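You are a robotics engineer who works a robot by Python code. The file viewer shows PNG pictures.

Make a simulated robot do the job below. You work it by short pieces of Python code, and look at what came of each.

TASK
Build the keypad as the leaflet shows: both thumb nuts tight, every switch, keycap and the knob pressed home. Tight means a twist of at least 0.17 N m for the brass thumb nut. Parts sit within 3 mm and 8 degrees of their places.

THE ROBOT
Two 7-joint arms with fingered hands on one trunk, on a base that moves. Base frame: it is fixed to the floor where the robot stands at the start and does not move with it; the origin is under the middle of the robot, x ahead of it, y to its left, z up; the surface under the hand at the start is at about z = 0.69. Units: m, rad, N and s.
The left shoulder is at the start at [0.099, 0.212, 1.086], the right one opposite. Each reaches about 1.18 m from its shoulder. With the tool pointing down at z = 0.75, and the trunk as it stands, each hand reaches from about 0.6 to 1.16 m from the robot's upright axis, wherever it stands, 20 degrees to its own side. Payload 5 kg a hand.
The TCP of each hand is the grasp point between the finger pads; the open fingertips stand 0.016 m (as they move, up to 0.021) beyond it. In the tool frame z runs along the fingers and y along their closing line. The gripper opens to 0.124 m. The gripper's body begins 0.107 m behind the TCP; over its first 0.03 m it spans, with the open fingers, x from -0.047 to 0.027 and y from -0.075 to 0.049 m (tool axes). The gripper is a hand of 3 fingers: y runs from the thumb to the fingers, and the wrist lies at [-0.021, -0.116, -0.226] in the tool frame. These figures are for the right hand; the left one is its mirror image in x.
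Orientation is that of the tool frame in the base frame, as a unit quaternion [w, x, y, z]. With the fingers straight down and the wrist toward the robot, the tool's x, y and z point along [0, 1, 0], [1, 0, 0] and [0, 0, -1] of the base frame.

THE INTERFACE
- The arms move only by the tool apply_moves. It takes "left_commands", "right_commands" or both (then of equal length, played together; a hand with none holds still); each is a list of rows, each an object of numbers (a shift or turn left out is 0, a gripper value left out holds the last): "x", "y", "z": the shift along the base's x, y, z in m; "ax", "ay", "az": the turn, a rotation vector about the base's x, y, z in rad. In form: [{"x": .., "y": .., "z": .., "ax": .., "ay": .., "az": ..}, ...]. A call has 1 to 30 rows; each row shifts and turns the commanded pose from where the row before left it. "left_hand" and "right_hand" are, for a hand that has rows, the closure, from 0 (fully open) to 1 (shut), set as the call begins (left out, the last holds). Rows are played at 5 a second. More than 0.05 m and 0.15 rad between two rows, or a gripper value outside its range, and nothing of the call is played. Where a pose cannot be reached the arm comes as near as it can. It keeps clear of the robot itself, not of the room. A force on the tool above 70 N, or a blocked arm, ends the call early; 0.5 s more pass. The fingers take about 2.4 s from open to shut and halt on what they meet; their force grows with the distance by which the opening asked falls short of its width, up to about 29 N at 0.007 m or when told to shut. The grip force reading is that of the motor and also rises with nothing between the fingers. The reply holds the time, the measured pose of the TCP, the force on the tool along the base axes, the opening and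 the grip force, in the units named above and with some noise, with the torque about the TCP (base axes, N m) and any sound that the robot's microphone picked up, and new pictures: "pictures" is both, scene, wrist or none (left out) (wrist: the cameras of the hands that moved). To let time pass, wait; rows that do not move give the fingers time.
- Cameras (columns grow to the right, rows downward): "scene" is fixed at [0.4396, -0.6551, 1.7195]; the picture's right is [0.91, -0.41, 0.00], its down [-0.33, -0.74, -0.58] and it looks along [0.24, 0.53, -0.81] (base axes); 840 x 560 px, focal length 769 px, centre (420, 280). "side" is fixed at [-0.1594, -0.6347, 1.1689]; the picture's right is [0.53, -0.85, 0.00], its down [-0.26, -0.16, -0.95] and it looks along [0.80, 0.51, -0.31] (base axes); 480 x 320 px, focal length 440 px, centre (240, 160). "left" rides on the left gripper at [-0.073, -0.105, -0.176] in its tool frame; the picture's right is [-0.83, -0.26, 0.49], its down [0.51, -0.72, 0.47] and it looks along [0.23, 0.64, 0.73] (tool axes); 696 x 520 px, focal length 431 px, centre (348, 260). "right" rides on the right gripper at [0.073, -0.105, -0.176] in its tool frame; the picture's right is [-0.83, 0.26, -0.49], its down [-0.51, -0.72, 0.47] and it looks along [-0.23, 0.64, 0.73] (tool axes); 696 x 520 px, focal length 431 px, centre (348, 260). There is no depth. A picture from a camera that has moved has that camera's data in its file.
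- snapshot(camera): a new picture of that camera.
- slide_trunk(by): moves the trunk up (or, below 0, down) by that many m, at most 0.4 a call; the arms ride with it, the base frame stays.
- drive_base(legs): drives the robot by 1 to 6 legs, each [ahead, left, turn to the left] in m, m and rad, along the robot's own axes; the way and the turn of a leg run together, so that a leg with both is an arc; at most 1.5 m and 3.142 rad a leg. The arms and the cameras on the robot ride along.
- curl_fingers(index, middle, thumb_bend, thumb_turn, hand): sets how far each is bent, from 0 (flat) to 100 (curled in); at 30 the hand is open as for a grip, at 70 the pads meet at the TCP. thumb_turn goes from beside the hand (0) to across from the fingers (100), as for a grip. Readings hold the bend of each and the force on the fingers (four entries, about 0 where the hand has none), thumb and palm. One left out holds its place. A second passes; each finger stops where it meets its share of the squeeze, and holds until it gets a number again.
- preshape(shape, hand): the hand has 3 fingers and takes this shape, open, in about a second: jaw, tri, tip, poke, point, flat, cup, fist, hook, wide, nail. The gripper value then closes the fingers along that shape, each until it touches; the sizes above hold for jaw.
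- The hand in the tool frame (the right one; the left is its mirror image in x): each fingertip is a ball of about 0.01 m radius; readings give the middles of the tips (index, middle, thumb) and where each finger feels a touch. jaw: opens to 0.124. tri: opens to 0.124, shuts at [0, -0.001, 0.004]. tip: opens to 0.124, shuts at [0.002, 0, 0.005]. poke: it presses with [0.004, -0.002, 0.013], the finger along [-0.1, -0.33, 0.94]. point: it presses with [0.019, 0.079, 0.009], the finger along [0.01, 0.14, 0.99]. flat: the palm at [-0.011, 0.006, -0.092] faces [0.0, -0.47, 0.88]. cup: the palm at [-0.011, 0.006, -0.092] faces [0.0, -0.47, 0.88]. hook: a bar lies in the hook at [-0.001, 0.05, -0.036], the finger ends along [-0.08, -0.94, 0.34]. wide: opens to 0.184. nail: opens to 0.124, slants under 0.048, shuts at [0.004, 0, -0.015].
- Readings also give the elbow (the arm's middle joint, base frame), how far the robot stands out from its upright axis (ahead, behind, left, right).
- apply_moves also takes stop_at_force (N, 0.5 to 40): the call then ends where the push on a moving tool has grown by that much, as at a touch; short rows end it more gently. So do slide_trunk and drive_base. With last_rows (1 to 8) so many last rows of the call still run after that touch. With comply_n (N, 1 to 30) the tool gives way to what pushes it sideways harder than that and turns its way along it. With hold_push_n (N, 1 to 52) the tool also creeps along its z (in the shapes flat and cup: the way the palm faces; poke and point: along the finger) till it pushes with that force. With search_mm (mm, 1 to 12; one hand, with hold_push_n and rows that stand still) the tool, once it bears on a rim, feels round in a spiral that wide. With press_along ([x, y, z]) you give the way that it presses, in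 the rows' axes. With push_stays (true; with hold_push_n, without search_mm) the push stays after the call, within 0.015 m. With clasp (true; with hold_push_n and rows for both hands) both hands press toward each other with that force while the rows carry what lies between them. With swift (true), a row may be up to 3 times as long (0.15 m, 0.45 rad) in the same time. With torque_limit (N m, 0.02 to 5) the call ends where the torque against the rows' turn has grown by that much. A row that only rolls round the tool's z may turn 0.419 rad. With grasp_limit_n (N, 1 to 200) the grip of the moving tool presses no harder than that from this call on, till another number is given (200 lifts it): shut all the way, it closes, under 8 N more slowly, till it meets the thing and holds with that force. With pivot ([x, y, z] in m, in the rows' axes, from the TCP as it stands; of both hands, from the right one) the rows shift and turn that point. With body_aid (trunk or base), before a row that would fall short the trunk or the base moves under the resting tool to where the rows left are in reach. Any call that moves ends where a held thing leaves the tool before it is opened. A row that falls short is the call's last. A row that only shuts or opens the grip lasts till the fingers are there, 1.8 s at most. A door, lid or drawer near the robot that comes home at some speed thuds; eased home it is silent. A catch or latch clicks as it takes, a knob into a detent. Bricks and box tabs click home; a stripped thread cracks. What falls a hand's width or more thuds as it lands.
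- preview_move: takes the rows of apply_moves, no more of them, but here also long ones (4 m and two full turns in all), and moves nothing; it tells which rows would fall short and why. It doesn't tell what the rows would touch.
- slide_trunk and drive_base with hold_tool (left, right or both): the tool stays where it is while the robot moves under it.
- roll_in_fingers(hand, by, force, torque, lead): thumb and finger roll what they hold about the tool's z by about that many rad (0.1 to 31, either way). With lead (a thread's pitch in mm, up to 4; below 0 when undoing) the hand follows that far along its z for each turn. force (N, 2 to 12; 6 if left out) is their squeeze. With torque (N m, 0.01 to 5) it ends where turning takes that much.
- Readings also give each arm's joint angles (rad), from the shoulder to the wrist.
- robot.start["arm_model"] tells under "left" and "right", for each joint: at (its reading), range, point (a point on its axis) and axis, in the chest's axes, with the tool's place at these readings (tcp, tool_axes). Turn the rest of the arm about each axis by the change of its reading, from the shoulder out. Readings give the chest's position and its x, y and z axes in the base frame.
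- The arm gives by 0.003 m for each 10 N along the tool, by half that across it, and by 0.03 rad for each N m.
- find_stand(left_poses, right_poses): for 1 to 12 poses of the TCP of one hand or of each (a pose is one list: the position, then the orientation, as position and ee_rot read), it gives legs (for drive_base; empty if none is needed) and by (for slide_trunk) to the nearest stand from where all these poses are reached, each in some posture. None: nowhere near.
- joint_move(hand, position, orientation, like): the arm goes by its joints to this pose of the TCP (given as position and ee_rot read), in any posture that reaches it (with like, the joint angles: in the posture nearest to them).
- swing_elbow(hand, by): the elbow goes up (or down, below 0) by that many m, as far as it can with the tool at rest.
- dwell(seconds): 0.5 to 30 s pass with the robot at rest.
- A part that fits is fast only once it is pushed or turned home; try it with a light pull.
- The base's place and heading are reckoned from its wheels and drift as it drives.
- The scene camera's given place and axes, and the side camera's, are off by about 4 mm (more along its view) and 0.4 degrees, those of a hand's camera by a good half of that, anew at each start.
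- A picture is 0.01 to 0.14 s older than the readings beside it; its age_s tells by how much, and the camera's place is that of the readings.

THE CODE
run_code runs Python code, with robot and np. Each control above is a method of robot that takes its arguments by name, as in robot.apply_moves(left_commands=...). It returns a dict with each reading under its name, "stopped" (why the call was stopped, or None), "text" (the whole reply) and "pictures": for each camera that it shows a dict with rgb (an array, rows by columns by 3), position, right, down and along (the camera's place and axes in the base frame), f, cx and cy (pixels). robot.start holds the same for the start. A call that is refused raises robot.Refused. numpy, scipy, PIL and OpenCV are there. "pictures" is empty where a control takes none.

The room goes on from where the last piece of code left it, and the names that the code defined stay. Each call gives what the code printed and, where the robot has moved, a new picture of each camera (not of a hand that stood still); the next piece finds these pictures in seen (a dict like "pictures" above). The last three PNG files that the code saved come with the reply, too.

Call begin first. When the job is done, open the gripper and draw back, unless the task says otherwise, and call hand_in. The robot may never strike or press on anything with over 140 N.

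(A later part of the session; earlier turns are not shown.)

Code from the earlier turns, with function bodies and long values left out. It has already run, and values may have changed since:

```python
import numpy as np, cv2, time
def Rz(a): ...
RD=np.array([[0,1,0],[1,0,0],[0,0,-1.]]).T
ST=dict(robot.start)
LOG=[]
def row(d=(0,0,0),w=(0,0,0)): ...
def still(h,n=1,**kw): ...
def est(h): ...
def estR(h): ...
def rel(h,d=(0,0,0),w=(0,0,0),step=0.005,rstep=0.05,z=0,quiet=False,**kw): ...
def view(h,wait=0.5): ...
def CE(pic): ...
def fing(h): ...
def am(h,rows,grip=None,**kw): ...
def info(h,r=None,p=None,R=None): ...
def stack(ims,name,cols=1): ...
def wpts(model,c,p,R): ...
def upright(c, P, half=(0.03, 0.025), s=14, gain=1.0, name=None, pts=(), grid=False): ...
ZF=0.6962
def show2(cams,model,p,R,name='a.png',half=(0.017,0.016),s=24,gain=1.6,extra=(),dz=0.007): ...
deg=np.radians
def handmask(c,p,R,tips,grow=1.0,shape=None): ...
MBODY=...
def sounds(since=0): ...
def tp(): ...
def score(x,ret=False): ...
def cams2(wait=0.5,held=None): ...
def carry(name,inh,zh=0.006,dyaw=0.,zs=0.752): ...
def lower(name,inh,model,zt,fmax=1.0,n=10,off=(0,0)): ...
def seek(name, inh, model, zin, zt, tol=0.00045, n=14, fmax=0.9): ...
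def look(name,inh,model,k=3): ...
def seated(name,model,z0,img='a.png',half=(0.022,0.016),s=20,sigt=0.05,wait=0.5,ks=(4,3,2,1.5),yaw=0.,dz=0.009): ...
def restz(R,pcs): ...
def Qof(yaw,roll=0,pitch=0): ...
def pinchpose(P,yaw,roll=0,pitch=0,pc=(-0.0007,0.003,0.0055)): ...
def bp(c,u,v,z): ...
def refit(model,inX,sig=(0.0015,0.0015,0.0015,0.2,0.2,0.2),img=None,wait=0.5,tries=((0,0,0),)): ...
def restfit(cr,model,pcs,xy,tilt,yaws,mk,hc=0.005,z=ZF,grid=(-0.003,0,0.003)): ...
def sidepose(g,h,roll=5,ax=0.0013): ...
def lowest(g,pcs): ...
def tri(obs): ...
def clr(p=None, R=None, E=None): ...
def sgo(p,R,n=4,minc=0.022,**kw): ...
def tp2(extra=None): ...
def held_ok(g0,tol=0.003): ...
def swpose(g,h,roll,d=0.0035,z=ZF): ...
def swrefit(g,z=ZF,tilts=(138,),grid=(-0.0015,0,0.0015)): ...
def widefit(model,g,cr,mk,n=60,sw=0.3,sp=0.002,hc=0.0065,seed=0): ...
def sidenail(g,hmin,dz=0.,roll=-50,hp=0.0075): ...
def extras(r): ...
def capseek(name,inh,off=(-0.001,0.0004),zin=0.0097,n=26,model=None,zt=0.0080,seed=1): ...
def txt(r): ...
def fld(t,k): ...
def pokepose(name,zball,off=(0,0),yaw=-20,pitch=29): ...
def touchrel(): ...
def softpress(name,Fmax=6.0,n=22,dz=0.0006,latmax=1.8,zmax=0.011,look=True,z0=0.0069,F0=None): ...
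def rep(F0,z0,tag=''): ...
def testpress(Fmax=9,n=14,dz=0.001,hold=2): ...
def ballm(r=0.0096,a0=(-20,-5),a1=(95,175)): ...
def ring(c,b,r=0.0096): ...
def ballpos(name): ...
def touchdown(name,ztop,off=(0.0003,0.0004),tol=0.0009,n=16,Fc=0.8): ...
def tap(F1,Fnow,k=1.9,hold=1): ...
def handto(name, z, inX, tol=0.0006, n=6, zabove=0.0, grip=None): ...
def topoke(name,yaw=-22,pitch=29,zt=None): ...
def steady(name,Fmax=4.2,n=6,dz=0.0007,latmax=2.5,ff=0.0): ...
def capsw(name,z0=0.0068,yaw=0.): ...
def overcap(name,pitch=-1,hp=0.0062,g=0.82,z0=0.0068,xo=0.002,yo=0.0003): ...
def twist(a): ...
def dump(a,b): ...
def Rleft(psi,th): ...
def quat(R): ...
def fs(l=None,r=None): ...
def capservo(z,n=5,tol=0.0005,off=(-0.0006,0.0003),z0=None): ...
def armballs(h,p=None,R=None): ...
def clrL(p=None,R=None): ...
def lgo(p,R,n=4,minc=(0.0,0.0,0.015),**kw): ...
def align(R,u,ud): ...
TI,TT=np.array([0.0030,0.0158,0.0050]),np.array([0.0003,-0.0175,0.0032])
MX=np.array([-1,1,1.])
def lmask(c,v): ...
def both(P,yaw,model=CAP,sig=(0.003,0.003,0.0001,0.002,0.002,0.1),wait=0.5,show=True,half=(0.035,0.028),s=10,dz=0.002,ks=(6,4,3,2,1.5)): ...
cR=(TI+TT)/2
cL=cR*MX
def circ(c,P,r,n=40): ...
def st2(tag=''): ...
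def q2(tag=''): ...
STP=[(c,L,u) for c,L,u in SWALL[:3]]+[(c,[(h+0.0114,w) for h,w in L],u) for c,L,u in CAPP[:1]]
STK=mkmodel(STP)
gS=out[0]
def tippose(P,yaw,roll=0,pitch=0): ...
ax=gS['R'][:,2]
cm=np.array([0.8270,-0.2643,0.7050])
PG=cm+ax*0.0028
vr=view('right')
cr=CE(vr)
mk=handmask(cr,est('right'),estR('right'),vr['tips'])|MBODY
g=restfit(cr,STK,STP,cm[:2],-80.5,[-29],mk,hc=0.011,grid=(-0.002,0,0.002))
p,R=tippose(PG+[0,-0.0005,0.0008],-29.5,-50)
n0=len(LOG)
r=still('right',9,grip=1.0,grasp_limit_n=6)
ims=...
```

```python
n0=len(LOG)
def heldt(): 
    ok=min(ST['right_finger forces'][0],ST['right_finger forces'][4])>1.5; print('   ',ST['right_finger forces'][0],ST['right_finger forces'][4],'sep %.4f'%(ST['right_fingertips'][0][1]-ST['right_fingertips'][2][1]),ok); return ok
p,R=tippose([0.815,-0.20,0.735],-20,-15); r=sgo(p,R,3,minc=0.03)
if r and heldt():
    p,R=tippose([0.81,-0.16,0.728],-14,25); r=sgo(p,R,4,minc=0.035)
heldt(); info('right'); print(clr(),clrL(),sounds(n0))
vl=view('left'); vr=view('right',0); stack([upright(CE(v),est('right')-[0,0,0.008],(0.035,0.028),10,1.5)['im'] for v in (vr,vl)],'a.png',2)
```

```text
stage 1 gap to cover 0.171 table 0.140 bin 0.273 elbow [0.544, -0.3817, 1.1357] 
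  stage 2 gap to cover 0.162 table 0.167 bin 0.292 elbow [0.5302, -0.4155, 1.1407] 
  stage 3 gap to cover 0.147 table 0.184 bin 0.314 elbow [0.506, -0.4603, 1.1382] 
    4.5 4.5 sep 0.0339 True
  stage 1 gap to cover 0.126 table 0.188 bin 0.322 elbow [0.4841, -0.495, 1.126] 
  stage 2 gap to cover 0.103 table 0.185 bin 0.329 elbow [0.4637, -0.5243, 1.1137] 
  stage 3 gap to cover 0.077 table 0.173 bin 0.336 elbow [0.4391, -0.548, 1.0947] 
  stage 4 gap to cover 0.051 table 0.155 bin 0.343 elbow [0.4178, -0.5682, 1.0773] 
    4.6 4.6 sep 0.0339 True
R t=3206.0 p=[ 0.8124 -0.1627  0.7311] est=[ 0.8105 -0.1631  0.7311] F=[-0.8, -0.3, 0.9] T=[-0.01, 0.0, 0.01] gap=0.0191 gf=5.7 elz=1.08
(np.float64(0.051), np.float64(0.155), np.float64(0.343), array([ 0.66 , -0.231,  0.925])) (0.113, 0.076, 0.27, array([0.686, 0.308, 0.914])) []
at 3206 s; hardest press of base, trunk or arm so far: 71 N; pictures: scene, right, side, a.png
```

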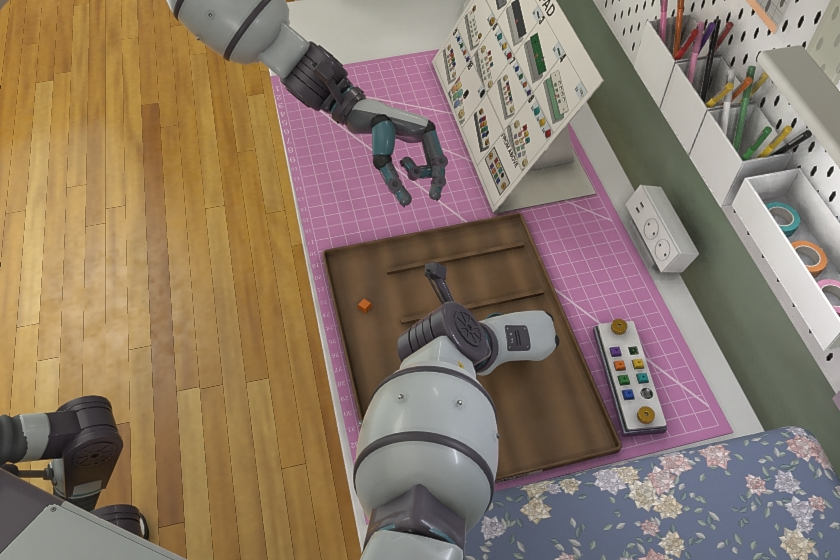

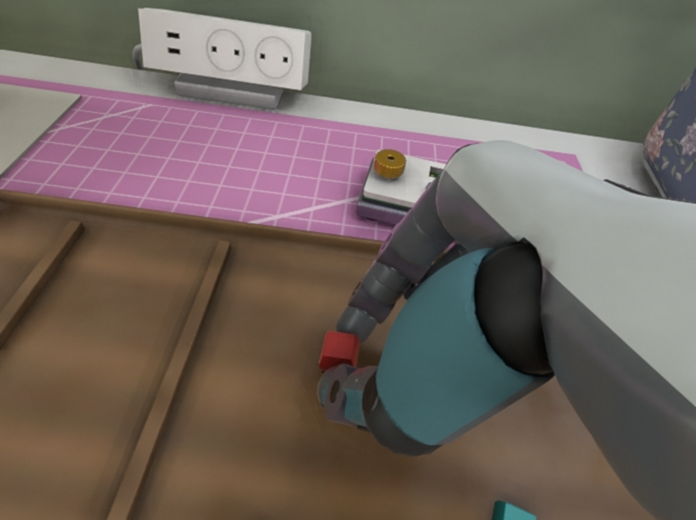

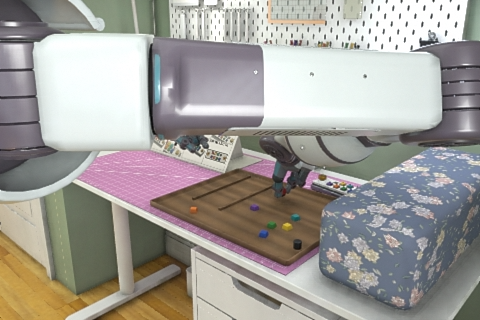

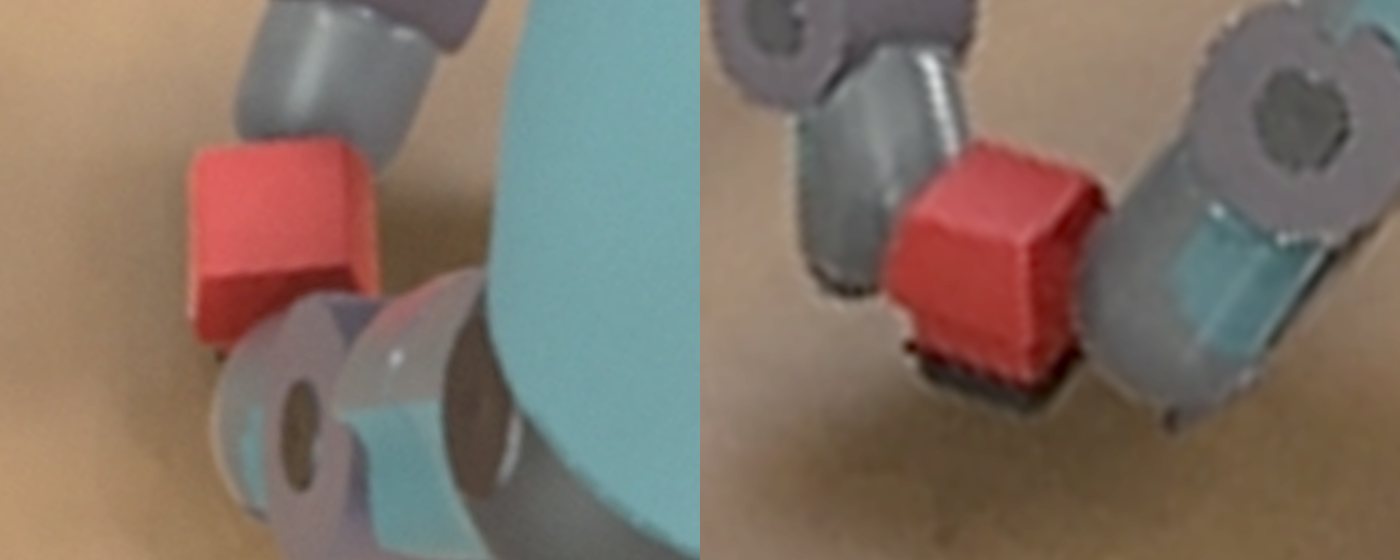

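```python
n0=len(LOG)
r=sgo(est('right')-[0,0,0.012],estR('right'),2,step=0.003,stop_at_force=1.5); Fs=[]
still('right',3); F0=ST['right_mean force'][2]
for i in range(9):
    r=am('right',[row((0,0,-0.001)),row(),row(),row()]); F=ST['right_mean force']; print(np.round(est('right')[2]-ZF,4),F,ST['right_finger forces'][0],ST['right_finger forces'][4],clr()[0])
    if F[2]>0.8: break
still('right',5,grip=0.8); rel('right',(0,0,0.03),step=0.004,quiet=True)
p,R=tippose([0.81,-0.16,0.75],-14,0); r=sgo(p,R,2)
vr=view('right'); cr=CE(vr); mk=handmask(cr,est('right'),estR('right'),vr['tips'])|MBODY
fS=restfit(cr,STK,STP,(0.811,-0.156),0,[-24,-14,-4],mk,hc=0.011)
show2([cr,CE(view('left',0))],STK,fS['p'],fS['R'],half=(0.03,0.025),s=12,dz=0.01); print(sounds(n0))
```

```text
stage 1 gap to cover 0.045 table 0.149 bin 0.345 elbow [0.4205, -0.5679, 1.0697] 
  stage 2 gap to cover 0.041 table 0.143 bin 0.346 elbow [0.4161, -0.5674, 1.0708] 
0.0219 [0.36, -0.13, -0.08] 4.6 4.5 0.039
0.0207 [0.25, -0.04, -0.31] 4.4 4.5 0.039
0.0197 [-0.05, 0.12, -0.27] 4.6 4.5 0.038
0.0187 [-0.26, -0.01, -0.28] 4.5 4.4 0.037
0.0176 [0.39, 0.12, 0.58] 4.6 5.0 0.036
0.0166 [-0.5, -0.11, 1.77] 4.5 6.4 0.036
  stage 1 gap to cover 0.096 table 0.190 bin 0.336 elbow [0.4463, -0.5415, 1.1046] 
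  stage 2 gap to cover 0.133 table 0.204 bin 0.334 elbow [0.4794, -0.5031, 1.1293] 
  middle [ 0.8131 -0.1585  0.7072] ypr [-18.    0.1   0. ] inl 112 158
[]
at 3221 s; hardest press of base, trunk or arm so far: 71 N; pictures: scene, right, side, a.png
```

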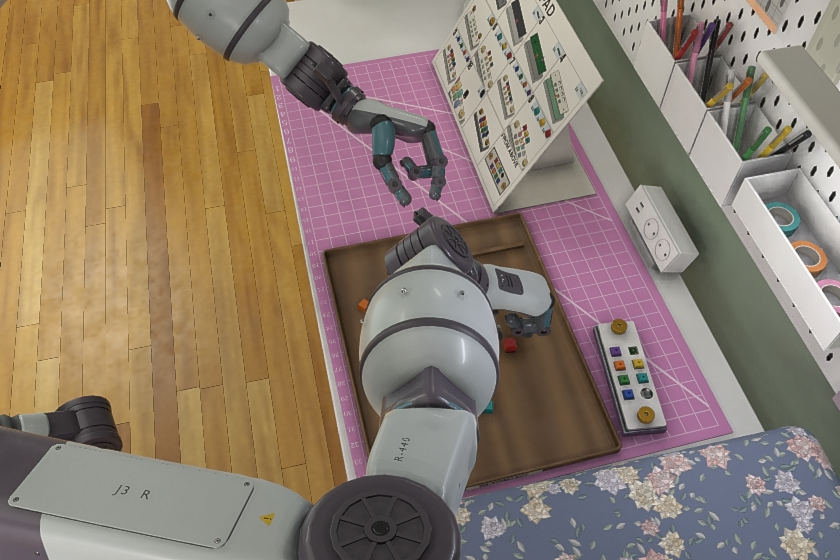

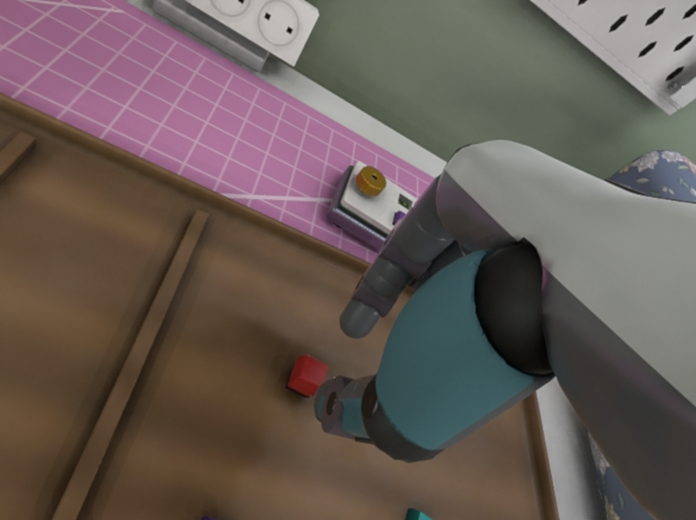

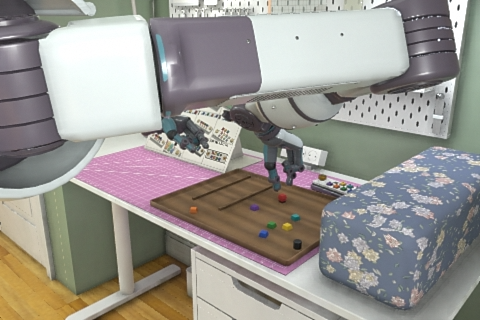

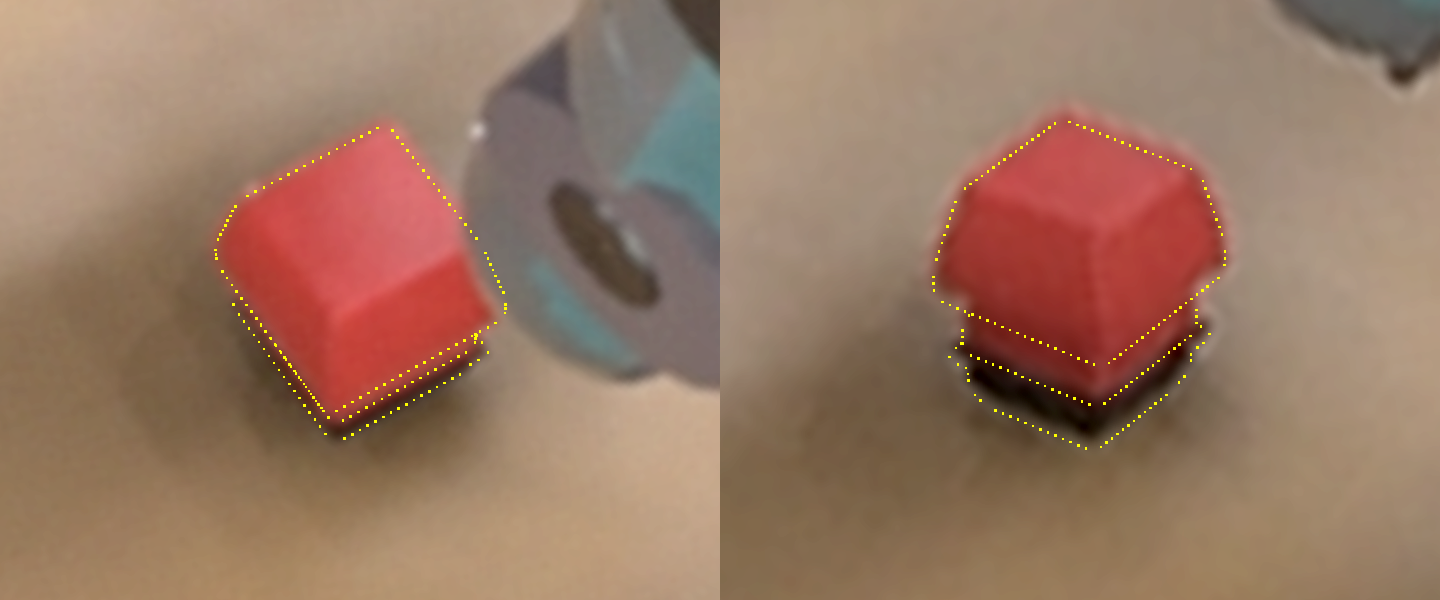

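```python
for i,r in enumerate(LOG):
    t=txt(r); ts=fld(t,'time_s')
    if ts and 3114<ts<3151:
        L=np.array(fld(t,'left_fingertips'))[[0,2]]*1000; Rr=np.array(fld(t,'right_fingertips'))[[0,2]]*1000
        print(i,ts,'L',np.round(L,1).tolist(),fld(t,'left_finger forces')[0],fld(t,'left_grasp_force'),'R',np.round(Rr,1).tolist(),fld(t,'right_finger forces')[0],fld(t,'right_wrist_force')[2])
print(txt(LOG[[i for i,r in enumerate(LOG) if fld(txt(r),'time_s')==3150.4][0]])[-900:])
```

```text
Traceback (most recent call last):
  File "code333", line 3, in <module>
    if ts and 3114<ts<3151:
              ^^^^^^^^^^^^
TypeError: '<' not supported between instances of 'int' and 'str'
at 3221 s; hardest press of base, trunk or arm so far: 71 N; pictures: none, as the robot has not moved
```

```python
import ast
def F_(t,k):
    s=fld(t,k); return ast.literal_eval(s) if s else None
for i,r in enumerate(LOG):
    t=txt(r); ts=F_(t,'time_s')
    if ts and 3114<ts<3151:
        L=np.array(F_(t,'left_fingertips'))[[0,2]]*1000; Rr=np.array(F_(t,'right_fingertips'))[[0,2]]*1000
        print(i,ts,'L',np.round(L,1).tolist(),F_(t,'left_finger forces')[0],F_(t,'left_grasp_force'),'R',np.round(Rr,1).tolist(),F_(t,'right_finger forces')[0],F_(t,'right_wrist_force')[2],r['stopped'] or '')
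```

```text
3057 3115.1 L [[-2.5, 14.5, 4.7], [-0.1, -15.6, 3.5]] 2.4 4.2 R [[2.0, 16.0, 4.9], [1.5, -16.0, 3.3]] 11.7 0.8 
3058 3115.7 L [[-3.3, 16.2, 5.6], [-0.1, -15.6, 3.5]] 2.5 3.7 R [[2.3, 14.8, 6.3], [1.5, -16.0, 3.3]] 11.0 1.2 
3059 3116.2 L [[-3.3, 16.2, 5.6], [-0.1, -15.6, 3.5]] 2.3 3.6 R [[2.3, 14.8, 6.3], [1.5, -16.0, 3.3]] 11.0 0.8 
3060 3117.3 L [[-2.0, 13.3, 4.6], [-0.6, -15.2, 2.2]] 10.1 12.0 R [[2.3, 14.8, 6.3], [1.5, -16.0, 3.3]] 11.3 1.1 
3061 3117.9 L [[-2.0, 13.3, 4.6], [-0.6, -15.2, 2.2]] 10.0 11.7 R [[1.3, 16.3, 4.8], [1.5, -16.0, 3.3]] 11.1 2.0 
3062 3118.4 L [[-2.0, 13.3, 4.6], [-0.6, -15.2, 2.2]] 10.2 12.3 R [[1.3, 16.3, 4.8], [1.5, -16.0, 3.3]] 11.0 1.1 
3063 3118.9 L [[-2.0, 13.3, 4.6], [-1.1, -15.5, 3.6]] 10.1 11.9 R [[1.3, 16.3, 4.8], [0.4, -15.7, 3.3]] 10.9 1.1 
3064 3119.5 L [[-2.0, 13.3, 4.6], [-1.1, -15.5, 3.6]] 10.0 11.9 R [[1.3, 16.3, 4.8], [0.4, -15.7, 3.3]] 11.0 2.2 
3065 3120.1 L [[-2.0, 13.3, 4.6], [-1.1, -15.5, 3.6]] 9.9 12.3 R [[1.3, 16.3, 4.8], [0.4, -15.7, 3.3]] 10.8 0.8 
3066 3120.7 L [[-2.0, 13.3, 4.6], [-1.1, -15.5, 3.6]] 9.7 12.2 R [[1.3, 16.3, 4.8], [0.4, -15.7, 3.3]] 10.8 0.2 
3067 3121.4 L [[-2.0, 13.3, 4.6], [-1.1, -15.5, 3.6]] 10.0 12.1 R [[2.6, 14.9, 5.5], [-0.6, -16.1, 2.7]] 10.4 -0.1 
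3068 3122.0 L [[-2.0, 13.3, 4.6], [-1.1, -15.5, 3.6]] 9.9 12.5 R [[2.6, 14.9, 5.5], [-0.6, -16.1, 2.7]] 10.3 0.6 
3069 3122.6 L [[-2.0, 13.3, 4.6], [-1.1, -15.5, 3.6]] 9.7 12.0 R [[2.6, 14.9, 5.5], [-0.6, -16.1, 2.7]] 10.1 -1.1 
3070 3123.2 L [[-2.0, 13.3, 4.6], [-1.1, -15.5, 3.6]] 9.8 12.2 R [[2.6, 14.9, 5.5], [-0.6, -16.1, 2.7]] 10.4 0.2 
3071 3123.8 L [[-2.0, 13.3, 4.6], [-1.1, -15.5, 3.6]] 9.6 12.1 R [[2.0, 14.5, 5.2], [-0.6, -16.1, 2.7]] 10.3 -1.6 
3072 3124.4 L [[-2.0, 13.3, 4.6], [-1.1, -15.5, 3.6]] 9.6 12.0 R [[2.0, 14.5, 5.2], [-0.6, -16.1, 2.7]] 10.2 -1.4 
3073 3124.9 L [[-2.0, 13.3, 4.6], [-1.1, -15.5, 3.6]] 9.6 11.9 R [[2.0, 14.5, 5.2], [-0.6, -16.1, 2.7]] 10.2 -2.5 
3074 3125.5 L [[-2.0, 13.3, 4.6], [-1.1, -15.5, 3.6]] 10.2 12.0 R [[2.0, 14.5, 5.2], [-0.6, -16.1, 2.7]] 11.2 -0.3 
3075 3126.1 L [[-2.0, 13.3, 4.6], [-1.1, -15.5, 3.6]] 10.2 11.9 R [[2.0, 14.5, 5.2], [-0.6, -16.1, 2.7]] 11.4 -0.6 
3076 3128.1 L [[-2.0, 13.3, 4.6], [-1.1, -15.5, 3.6]] 10.2 12.0 R [[1.8, 20.0, 5.3], [-1.0, -21.3, 3.1]] 0.0 0.3 
3077 3128.7 L [[-2.0, 13.3, 4.6], [-1.1, -15.5, 3.6]] 10.2 11.8 R [[1.8, 20.0, 5.3], [-1.0, -21.3, 3.1]] 0.0 -0.3 
3078 3130.3 L [[-2.0, 13.3, 4.6], [-1.1, -15.5, 3.6]] 10.4 11.5 R [[1.8, 20.0, 5.3], [-1.0, -21.3, 3.1]] 0.1 0.0 
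3079 3130.9 L [[-2.0, 13.3, 4.6], [-1.1, -15.5, 3.6]] 10.2 12.1 R [[1.8, 20.0, 5.3], [-1.0, -21.3, 3.1]] 0.0 0.6 
3080 3131.4 L [[-2.0, 13.3, 4.6], [-1.1, -15.5, 3.6]] 10.2 12.2 R [[1.8, 20.0, 5.3], [-1.0, -21.3, 3.1]] 0.0 0.7 
3081 3133.6 L [[-2.0, 13.3, 4.6], [-1.1, -15.5, 3.6]] 10.0 12.0 R [[3.7, 15.7, 5.1], [-0.5, -16.4, 2.1]] 4.2 0.4 
3082 3134.2 L [[-2.0, 13.3, 4.6], [-1.1, -15.5, 3.6]] 10.1 12.1 R [[3.7, 15.7, 5.1], [-0.5, -16.4, 2.1]] 4.1 -0.4 
3083 3134.7 L [[-2.0, 13.3, 4.6], [-1.1, -15.5, 3.6]] 10.0 12.2 R [[3.7, 15.7, 5.1], [-0.5, -16.4, 2.1]] 4.2 0.2 
3084 3136.1 L [[-2.0, 13.3, 4.6], [-1.1, -15.5, 3.6]] 10.3 12.2 R [[3.5, 19.3, 5.9], [-0.2, -17.7, 2.2]] 0.1 -0.6 
3085 3137.0 L [[-2.0, 13.3, 4.6], [-1.1, -15.5, 3.6]] 10.3 11.6 R [[3.5, 19.3, 5.9], [-0.3, -18.6, 3.1]] 0.0 -0.3 
3086 3139.1 L [[-2.0, 13.3, 4.6], [-1.1, -15.5, 3.6]] 10.1 12.0 R [[2.4, 15.3, 5.8], [-0.3, -16.2, 4.0]] 7.0 -0.7 
3087 3139.7 L [[-2.0, 13.3, 4.6], [-1.1, -15.5, 3.6]] 10.1 11.6 R [[2.4, 15.3, 5.8], [-0.3, -16.2, 4.0]] 7.0 -0.1 
3088 3141.5 L [[-2.0, 13.3, 4.6], [-1.1, -15.5, 3.6]] 10.1 11.6 R [[1.9, 19.3, 5.1], [-0.4, -19.4, 3.8]] 0.1 -0.5 
3089 3142.0 L [[-2.0, 13.3, 4.6], [-1.1, -15.5, 3.6]] 10.1 12.2 R [[1.9, 19.3, 5.1], [-0.4, -19.4, 3.8]] 0.0 0.0 
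3090 3144.0 L [[-3.1, 14.2, 3.8], [-1.1, -15.5, 3.6]] 9.3 12.1 R [[3.2, 16.3, 5.2], [-0.5, -17.1, 2.5]] 4.5 -0.4 
3091 3144.6 L [[-3.1, 14.2, 3.8], [-1.1, -15.5, 3.6]] 9.3 11.6 R [[3.2, 16.3, 5.2], [-0.5, -17.1, 2.5]] 4.5 0.7 
3092 3145.6 L [[-3.6, 13.9, 4.7], [-1.1, -15.5, 3.6]] 9.8 12.0 R [[2.9, 18.1, 4.1], [-0.2, -18.2, 2.9]] 0.5 -0.9 
3093 3146.3 L [[-3.6, 13.9, 4.7], [-1.1, -15.5, 3.6]] 9.9 12.3 R [[3.2, 17.5, 3.7], [-0.2, -18.2, 2.9]] 0.5 -1.3 
3094 3148.1 L [[-3.6, 13.9, 4.7], [-1.1, -15.5, 3.6]] 10.0 11.9 R [[2.1, 18.3, 4.3], [0.4, -16.7, 3.5]] 2.4 0.8 
3095 3148.7 L [[-3.6, 13.9, 4.7], [-1.1, -15.5, 3.6]] 10.0 11.8 R [[2.1, 18.3, 4.3], [0.4, -16.7, 3.5]] 2.3 0.2 
3096 3149.2 L [[-3.6, 13.9, 4.7], [-1.1, -15.5, 3.6]] 9.9 12.7 R [[2.1, 18.3, 4.3], [0.4, -16.7, 3.5]] 2.4 -0.4 
3097 3150.4 L [[-3.7, 8.7, 2.7], [0.1, -7.2, 1.9]] 0.0 19.9 R [[2.0, 17.0, 5.1], [0.0, -15.5, 3.3]] 0.1 0.8 stopped in row 4 (left hand): the held thing left the tool; the commanded pose is now the measured one
at 3221 s; hardest press of base, trunk or arm so far: 71 N; pictures: none, as the robot has not moved
```

```python
n0=len(LOG)
S=np.array([0.8131,-0.1585,ZF+0.0114]); SY=-18.0
p,R=tippose(S+[0,0,0.05],SY+90); r=sgo(p,R,5)
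RL=Rleft(SY-90+3,27); PRE=np.array([S[0],S[1],ZF+0.034])-RL[:,2]*0.10
if r: r=lgo(PRE,RL,3,minc=(0,-0.01,0.03),stop_at_force=4)
p,R=tippose(S+[0,0,0.024],SY+90); r=sgo(p,R,2,step=0.006,stop_at_force=2)
fs_,cs,ms,ims=both(S,deg(SY)); stack(ims,'a.png',2); print(sounds(n0))
```

```text
stage 1 gap to cover 0.119 table 0.205 bin 0.327 elbow [0.4577, -0.5262, 1.1349] 
  stage 2 gap to cover 0.111 table 0.207 bin 0.308 elbow [0.4427, -0.5402, 1.1374] 
  stage 3 gap to cover 0.113 table 0.207 bin 0.279 elbow [0.4418, -0.5418, 1.158] 
  stage 4 gap to cover 0.105 table 0.210 bin 0.244 elbow [0.4378, -0.5456, 1.1348] 
  stage 5 gap to cover 0.092 table 0.211 bin 0.204 elbow [0.4427, -0.5434, 1.0971] 
  stage 1 gap to table 0.096 leaflet 0.050 right arm 0.227 elbow [0.4531, 0.5294, 1.132]  []
  stage 2 gap to table 0.080 leaflet 0.024 right arm 0.176 elbow [0.4937, 0.4818, 1.1169]  []
  stage 3 gap to table 0.063 leaflet 0.013 right arm 0.130 elbow [0.5254, 0.4254, 1.1069]  []
  stage 1 gap to cover 0.082 table 0.198 bin 0.205 elbow [0.445, -0.5409, 1.0897] 
  stage 2 gap to cover 0.071 table 0.185 bin 0.206 elbow [0.4449, -0.5374, 1.0827] 
   R [ 0.8145 -0.1573  0.7076] [-19.7   0.   -0. ] 50 71
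   L [ 0.8118 -0.1588  0.7076] [-14.5  -0.   -0. ] 58 73
[]
at 3241 s; hardest press of base, trunk or arm so far: 71 N; pictures: scene, right, left, side, a.png
```

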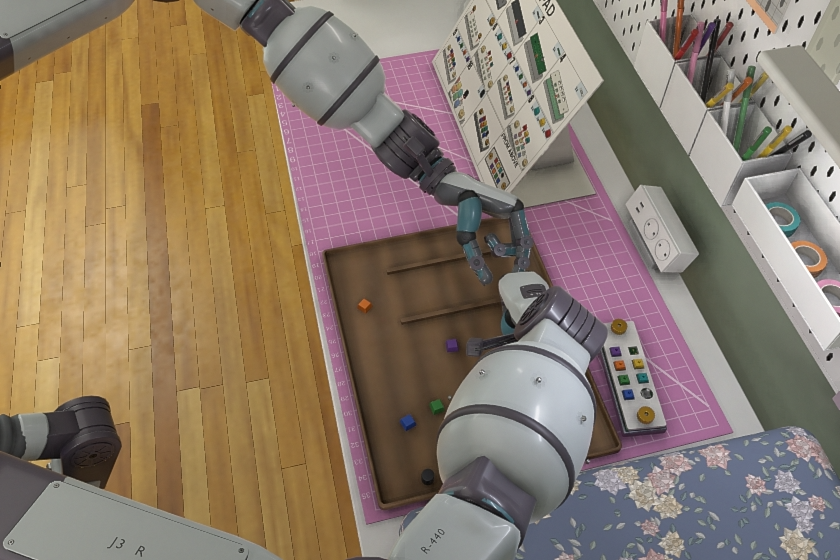

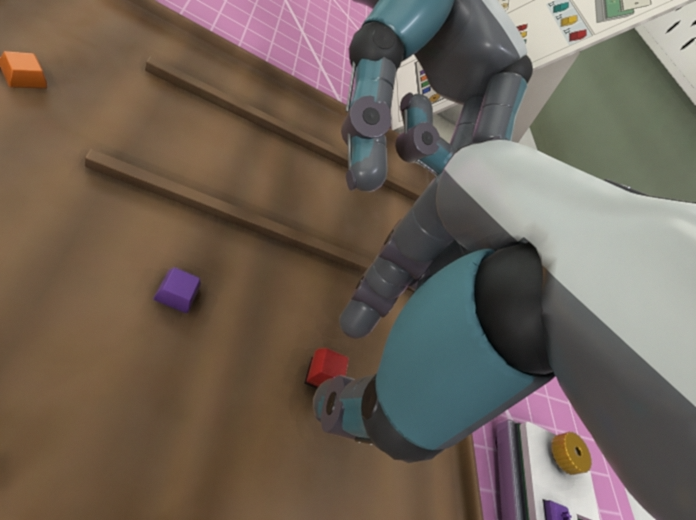

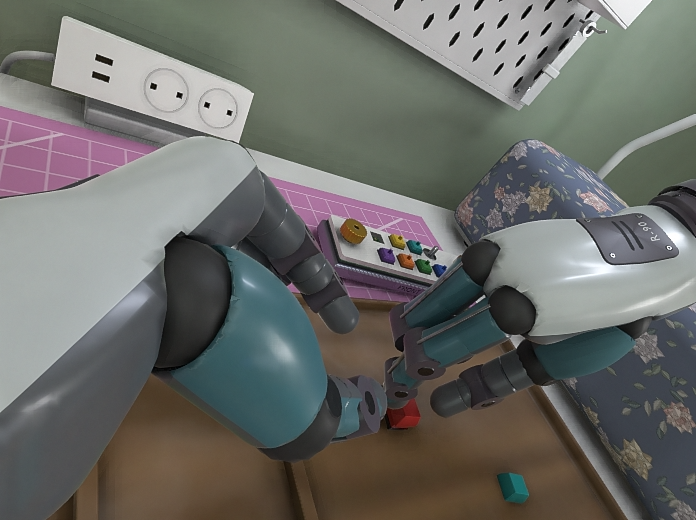

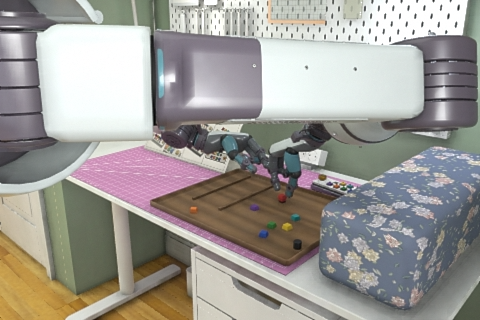

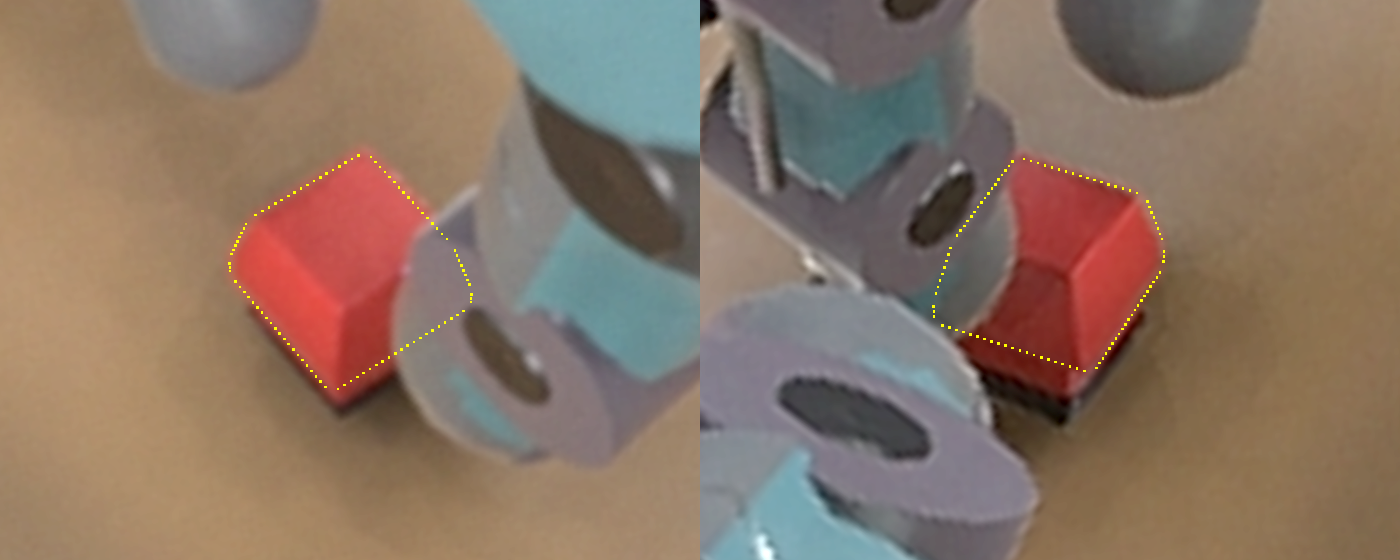

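```python
n0=len(LOG)
S=fs_[0]['p'].copy()-[0.0004,0.0002,0]; SL0=fs_[1]['p'].copy(); SY=-17.5
p,R=tippose(S+[0,0,0.0030],SY+90); r=sgo(p,R,2,step=0.003,stop_at_force=2); fing('right')
ok=bool(r) and max(ST['right_finger forces'])<0.5
if ok:
    still('right',3,grip=0.83); r=still('right',9,grip=1.0,grasp_limit_n=8); fing('right'); print(ST['right_touch']); pR0=est('right')
    hR=(pR0+estR('right')@cR)[2]-ZF; print('right tips over the foot',hR)
    rel('right',(0,0,0.028),step=0.004,quiet=True); ok=heldt(); lift=est('right')[2]-pR0[2]
if ok:
    SL=np.array([SL0[0],SL0[1],ZF+lift])+np.r_[(est('right')-pR0)[:2],0]; DRL=np.r_[(S-SL0)[:2],0]
    ydir=np.array([np.cos(deg(SY+1.5)),np.sin(deg(SY+1.5)),0]); back=np.array([-ydir[1],ydir[0],0])
    RLa=align(Rleft(SY+1.5-90,27),(TI-TT)*MX,ydir); pL=SL+[0,0,0.0040]-RLa@cL
    still('left',3,grip=0.75)
    r=lgo(pL+back*0.075+[0,0,0.012],RLa,2,minc=(0,-0.01,0.03),stop_at_force=3,step=0.008)
    if r: r=lgo(pL+back*0.04,RLa,2,minc=(0,-0.01,0.03),stop_at_force=2,step=0.006)
    if r: r=lgo(pL,RLa,2,minc=(0,-0.01,0.03),stop_at_force=1.5,step=0.004)
    info('left'); fing('left'); heldt()
    if r: still('left',4,grip=0.85)
def over2(name='a.png'):
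    vr=view('right'); vl=view('left',0); cr,cl=CE(vr),CE(vl)
    tl=est('left')+np.array(vl['tips'])@estR('left').T; tr=est('right')+np.array(vr['tips'])@estR('right').T
    print('left tips rel foot',np.round((tl[[0,2]]-SL)@Rz(deg(SY))*1000,1).tolist(),'right',np.round((tr[[0,2]]-SL-DRL)@Rz(deg(SY))*1000,1).tolist())
    ims=[]
    for c,o in ((cr,DRL),(cl,0*DRL)):
        P=SL+o; pts=[wpts(STK,c,P,Rz(deg(SY))),circ(c,tl[2]+o,0.0105),circ(c,tr[2]-DRL+o,0.0105),circ(c,tr[0]-DRL+o,0.009)]
        ims.append(upright(c,P+[0,0,0.008],(0.032,0.028),12,1.5,pts=pts)['im'])
    stack(ims,name,2)
over2(); print(sounds(n0))
```

```text
stage 1 gap to cover 0.064 table 0.175 bin 0.207 elbow [0.4508, -0.536, 1.0821] 
  stage 2 gap to cover 0.055 table 0.164 bin 0.208 elbow [0.4511, -0.5326, 1.0739] 
  tips [[0.0016, 0.0211, 0.005], [-0.0129, -0.0035, -0.0571], [-0.0005, -0.0234, 0.004]] forces [0.0, 0.0, 0.0, 0.0, 0.6, 0.0] gap 0.0252 gf 0.0
left tips rel foot [[24.1, 83.6, 50.3], [-23.4, 84.8, 50.2]] right [[6.2, 21.4, -13.2], [4.7, -23.1, -14.6]]
[]
at 3244 s; hardest press of base, trunk or arm so far: 71 N; pictures: scene, right, side, a.png
```

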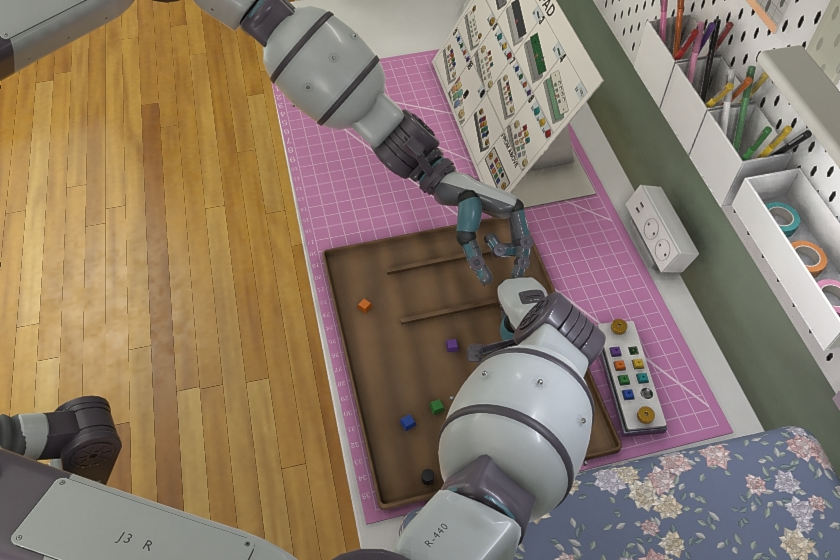

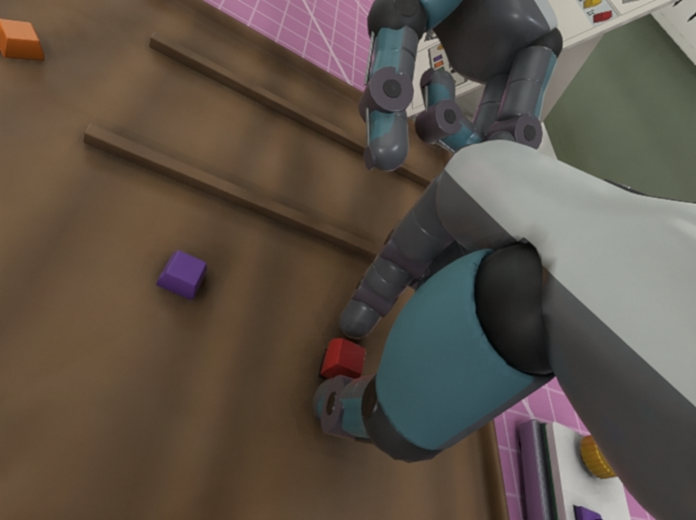

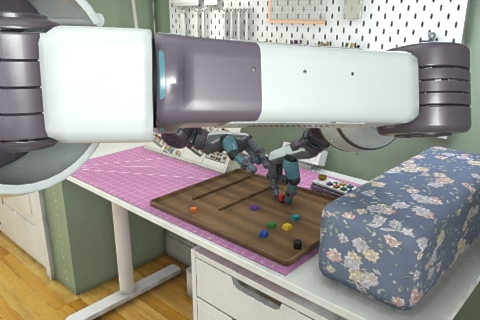

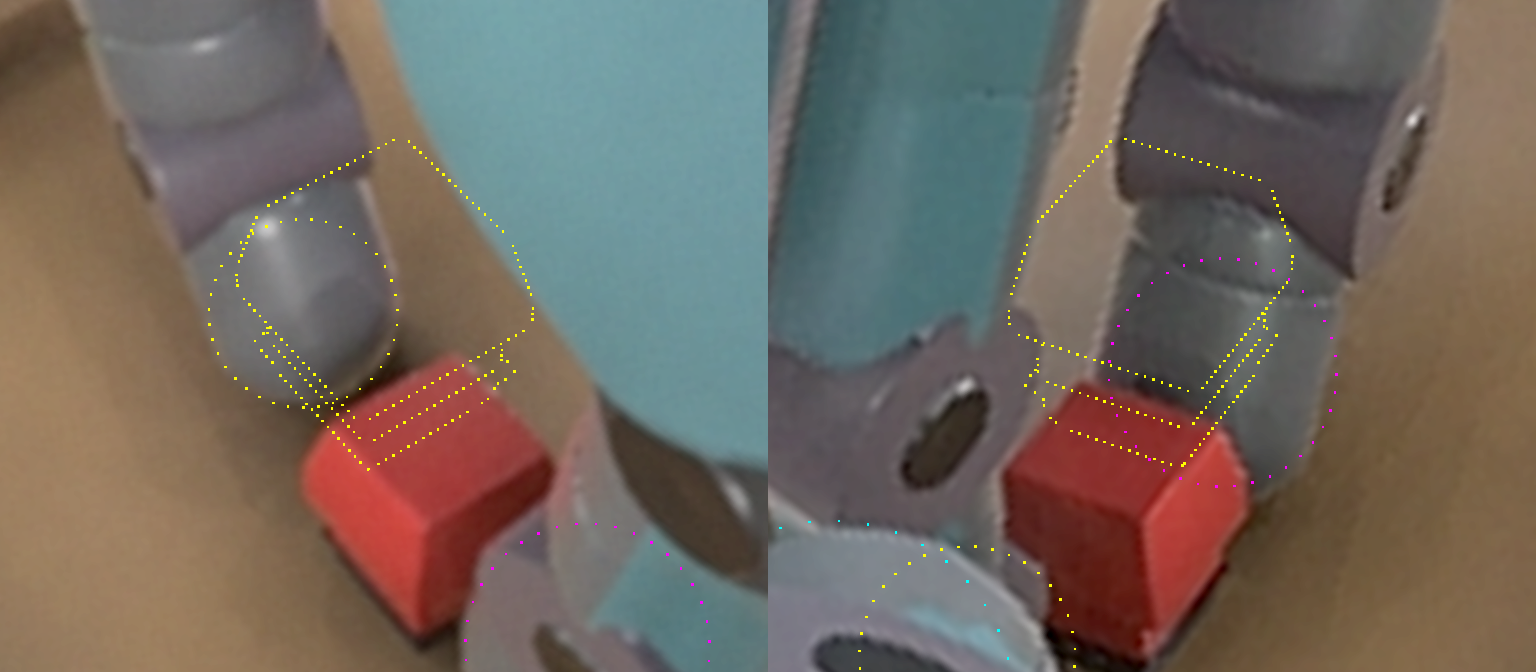

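```python
n0=len(LOG)
am('right',[row((0,0,0.001)),row()])
still('right',3,grip=0.83); r=still('right',9,grip=1.0,grasp_limit_n=8); fing('right'); print(ST['right_touch']); pR0=est('right')
hR=(pR0+estR('right')@cR)[2]-ZF; print('right tips over the foot',hR)
rel('right',(0,0,0.028),step=0.004,quiet=True); ok=heldt(); lift=est('right')[2]-pR0[2]
if ok:
    SL=np.array([SL0[0],SL0[1],ZF+lift])+np.r_[(est('right')-pR0)[:2],0]; DRL=np.r_[(S-SL0)[:2],0]
    ydir=np.array([np.cos(deg(SY+1.5)),np.sin(deg(SY+1.5)),0]); back=np.array([-ydir[1],ydir[0],0])
    RLa=align(Rleft(SY+1.5-90,27),(TI-TT)*MX,ydir); pL=SL+[0,0,0.0040]-RLa@cL
    still('left',3,grip=0.75)
    r=lgo(pL+back*0.075+[0,0,0.012],RLa,2,minc=(0,-0.01,0.03),stop_at_force=3,step=0.008)
    if r: r=lgo(pL+back*0.04,RLa,2,minc=(0,-0.01,0.03),stop_at_force=2,step=0.006)
    if r: r=lgo(pL,RLa,2,minc=(0,-0.01,0.03),stop_at_force=1.5,step=0.004)
    info('left'); fing('left'); heldt()
    if r: still('left',4,grip=0.85)
over2(); print(sounds(n0))
```

```text
tips [[0.0016, 0.016, 0.0053], [-0.0131, -0.0034, -0.071], [-0.0001, -0.0173, 0.0031]] forces [6.4, 0.1, 0.0, 0.0, 6.5, 0.0] gap 0.0141 gf 7.9
[[0.0019, 0.0094, 0.0053], None, [0.0011, -0.009, 0.0046]]
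right tips over the foot 0.015688271119232655
    6.4 6.5 sep 0.0333 True
  stage 1 gap to table 0.046 leaflet 0.019 right arm 0.123 elbow [0.5234, 0.4271, 1.085]  []
  stage 2 gap to table 0.029 leaflet 0.025 right arm 0.123 elbow [0.5229, 0.4289, 1.068]  []
  stage 1 gap to table 0.023 leaflet 0.040 right arm 0.109 elbow [0.5211, 0.4231, 1.0517]  []
  stage 2 gap to table 0.017 leaflet 0.057 right arm 0.096 elbow [0.5219, 0.4202, 1.0326]  []
  stage 1 gap to table 0.017 leaflet 0.075 right arm 0.078 elbow [0.5205, 0.4139, 1.0169]  []
  stage 2 gap to table 0.016 leaflet 0.089 right arm 0.062 elbow [0.5193, 0.4065, 1.0021]  []
L t=3258.2 p=[ 0.8141 -0.1557  0.7273] est=[ 0.8136 -0.1549  0.7282] F=[-0.7, 0.0, -0.2] T=[0.02, 0.02, -0.01] gap=0.0310 gf=0.0 elz=1.00
  tips [[-0.0025, 0.0246, 0.005], [0.0127, -0.004, -0.0564], [-0.0001, -0.0265, 0.0028]] forces [0.0, 0.0, 0.1, 0.0, 0.1, 0.1] gap 0.031 gf 0.0
    6.3 6.3 sep 0.0334 True
left tips rel foot [[16.9, -0.7, 2.5], [-15.8, 0.3, 3.7]] right [[1.2, 17.3, 15.4], [0.3, -15.4, 15.8]]
[]
at 3261 s; hardest press of base, trunk or arm so far: 71 N; pictures: scene, right, left, side, a.png
```

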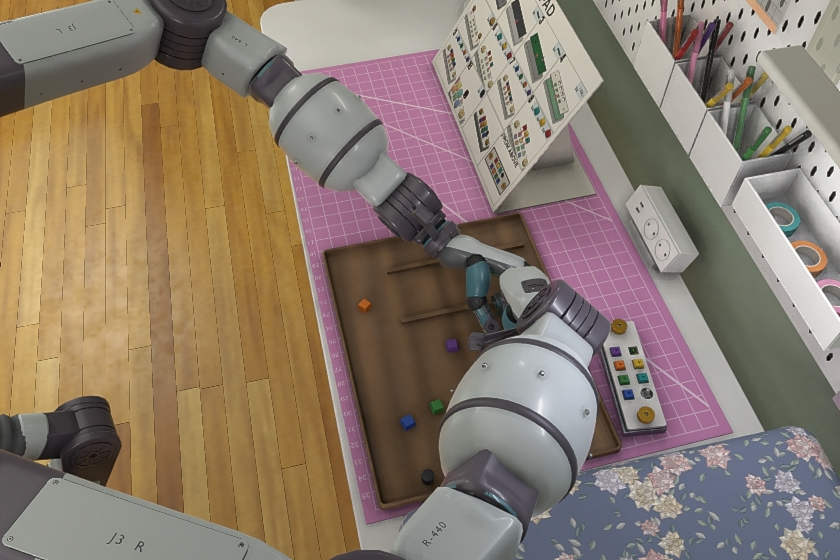

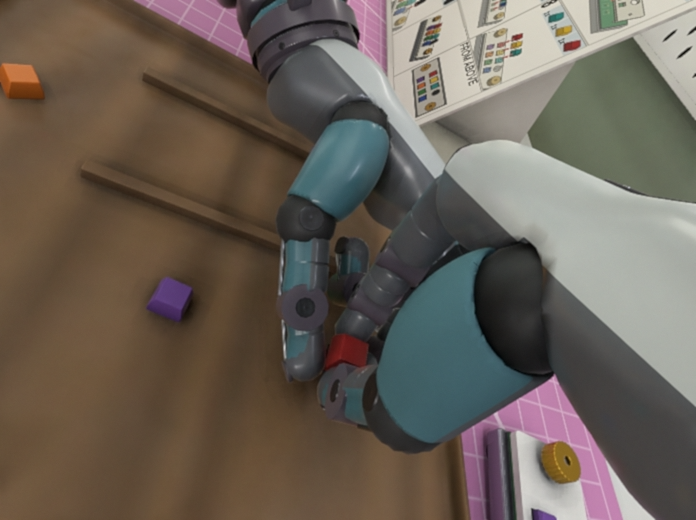

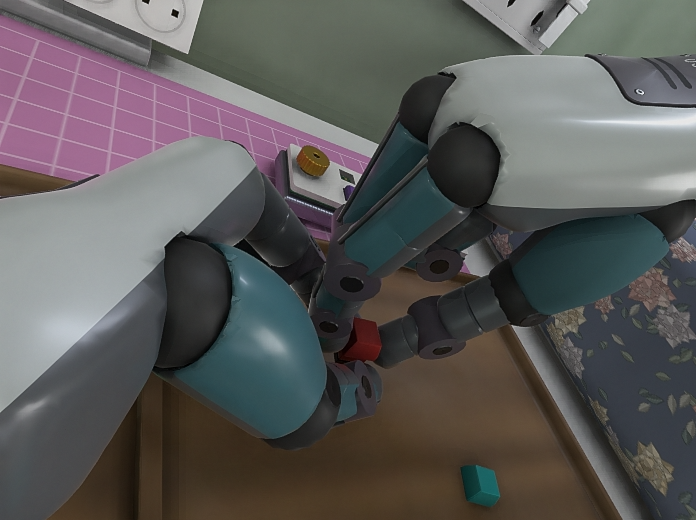

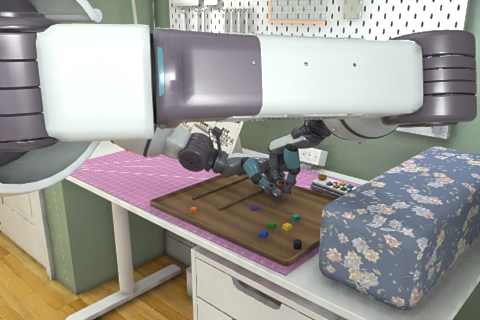

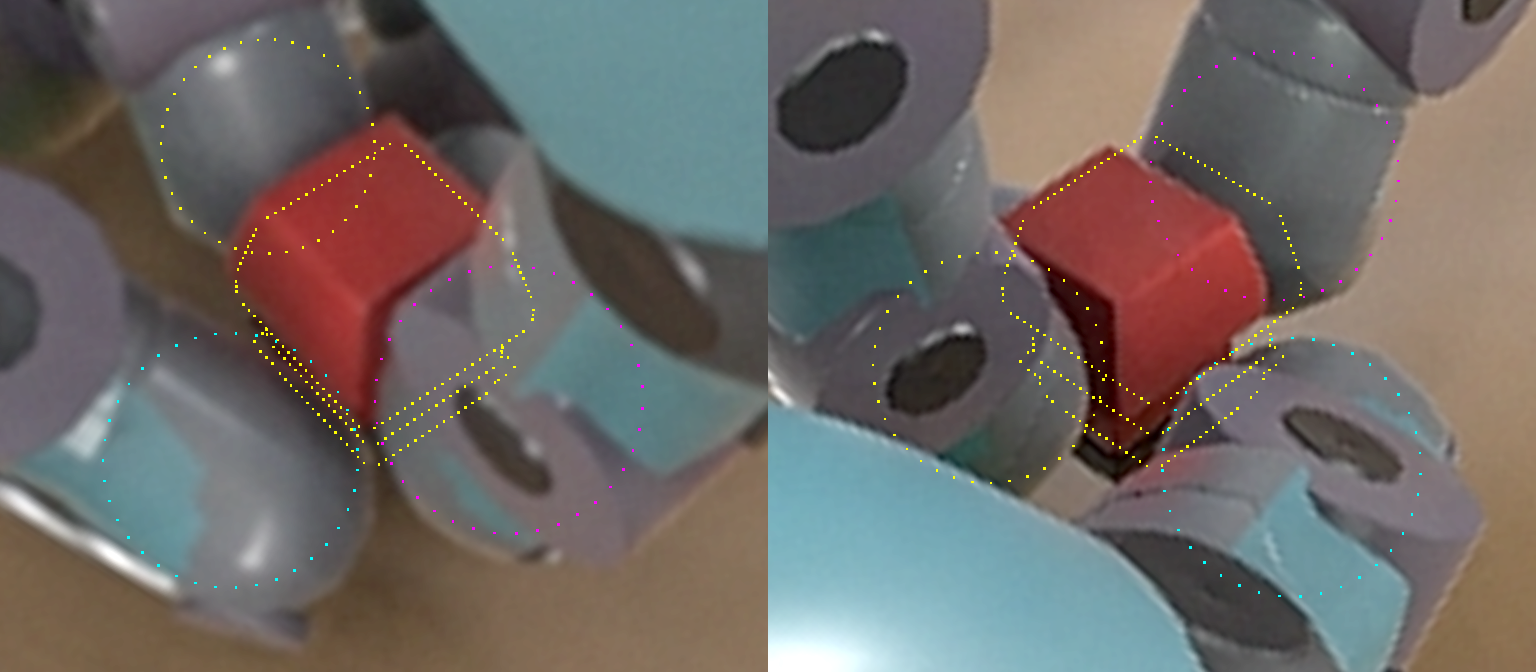

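```python
n0=len(LOG); fing('left')
still('left',3,grip=0.8)
am('left',[row(back*0.002+np.array([0,0,0.0012])),row()]); still('left',4,grip=0.83); fing('left')
SL=SL+back*0.0025; DRL=DRL-back*0.001
over2(); st2()
```

```text
tips [[-0.0025, 0.0155, 0.0065], [0.0134, -0.0039, -0.0609], [-0.0001, -0.0169, 0.0025]] forces [0.4, 0.1, 0.0, 0.0, 0.7, 0.0] gap 0.0123 gf 0.9
  tips [[-0.0027, 0.0193, 0.0047], [0.0121, -0.0037, -0.0567], [0.0005, -0.0209, 0.0029]] forces [0.1, 0.0, 0.1, 0.0, 0.0, 0.0] gap 0.0235 gf 0.1
left tips rel foot [[20.7, 0.7, 4.4], [-20.6, -0.9, 5.1]] right [[1.2, 15.8, 15.4], [0.4, -16.9, 15.8]]
 L F [-0.4 -0.2 -0.2] 0.0 0.0 0.024 | R F [-0.3  0.4  0. ] 6.2 6.2 0.014 z [0.7291 0.7439] []
at 3265 s; hardest press of base, trunk or arm so far: 71 N; pictures: scene, left, side, a.png
```

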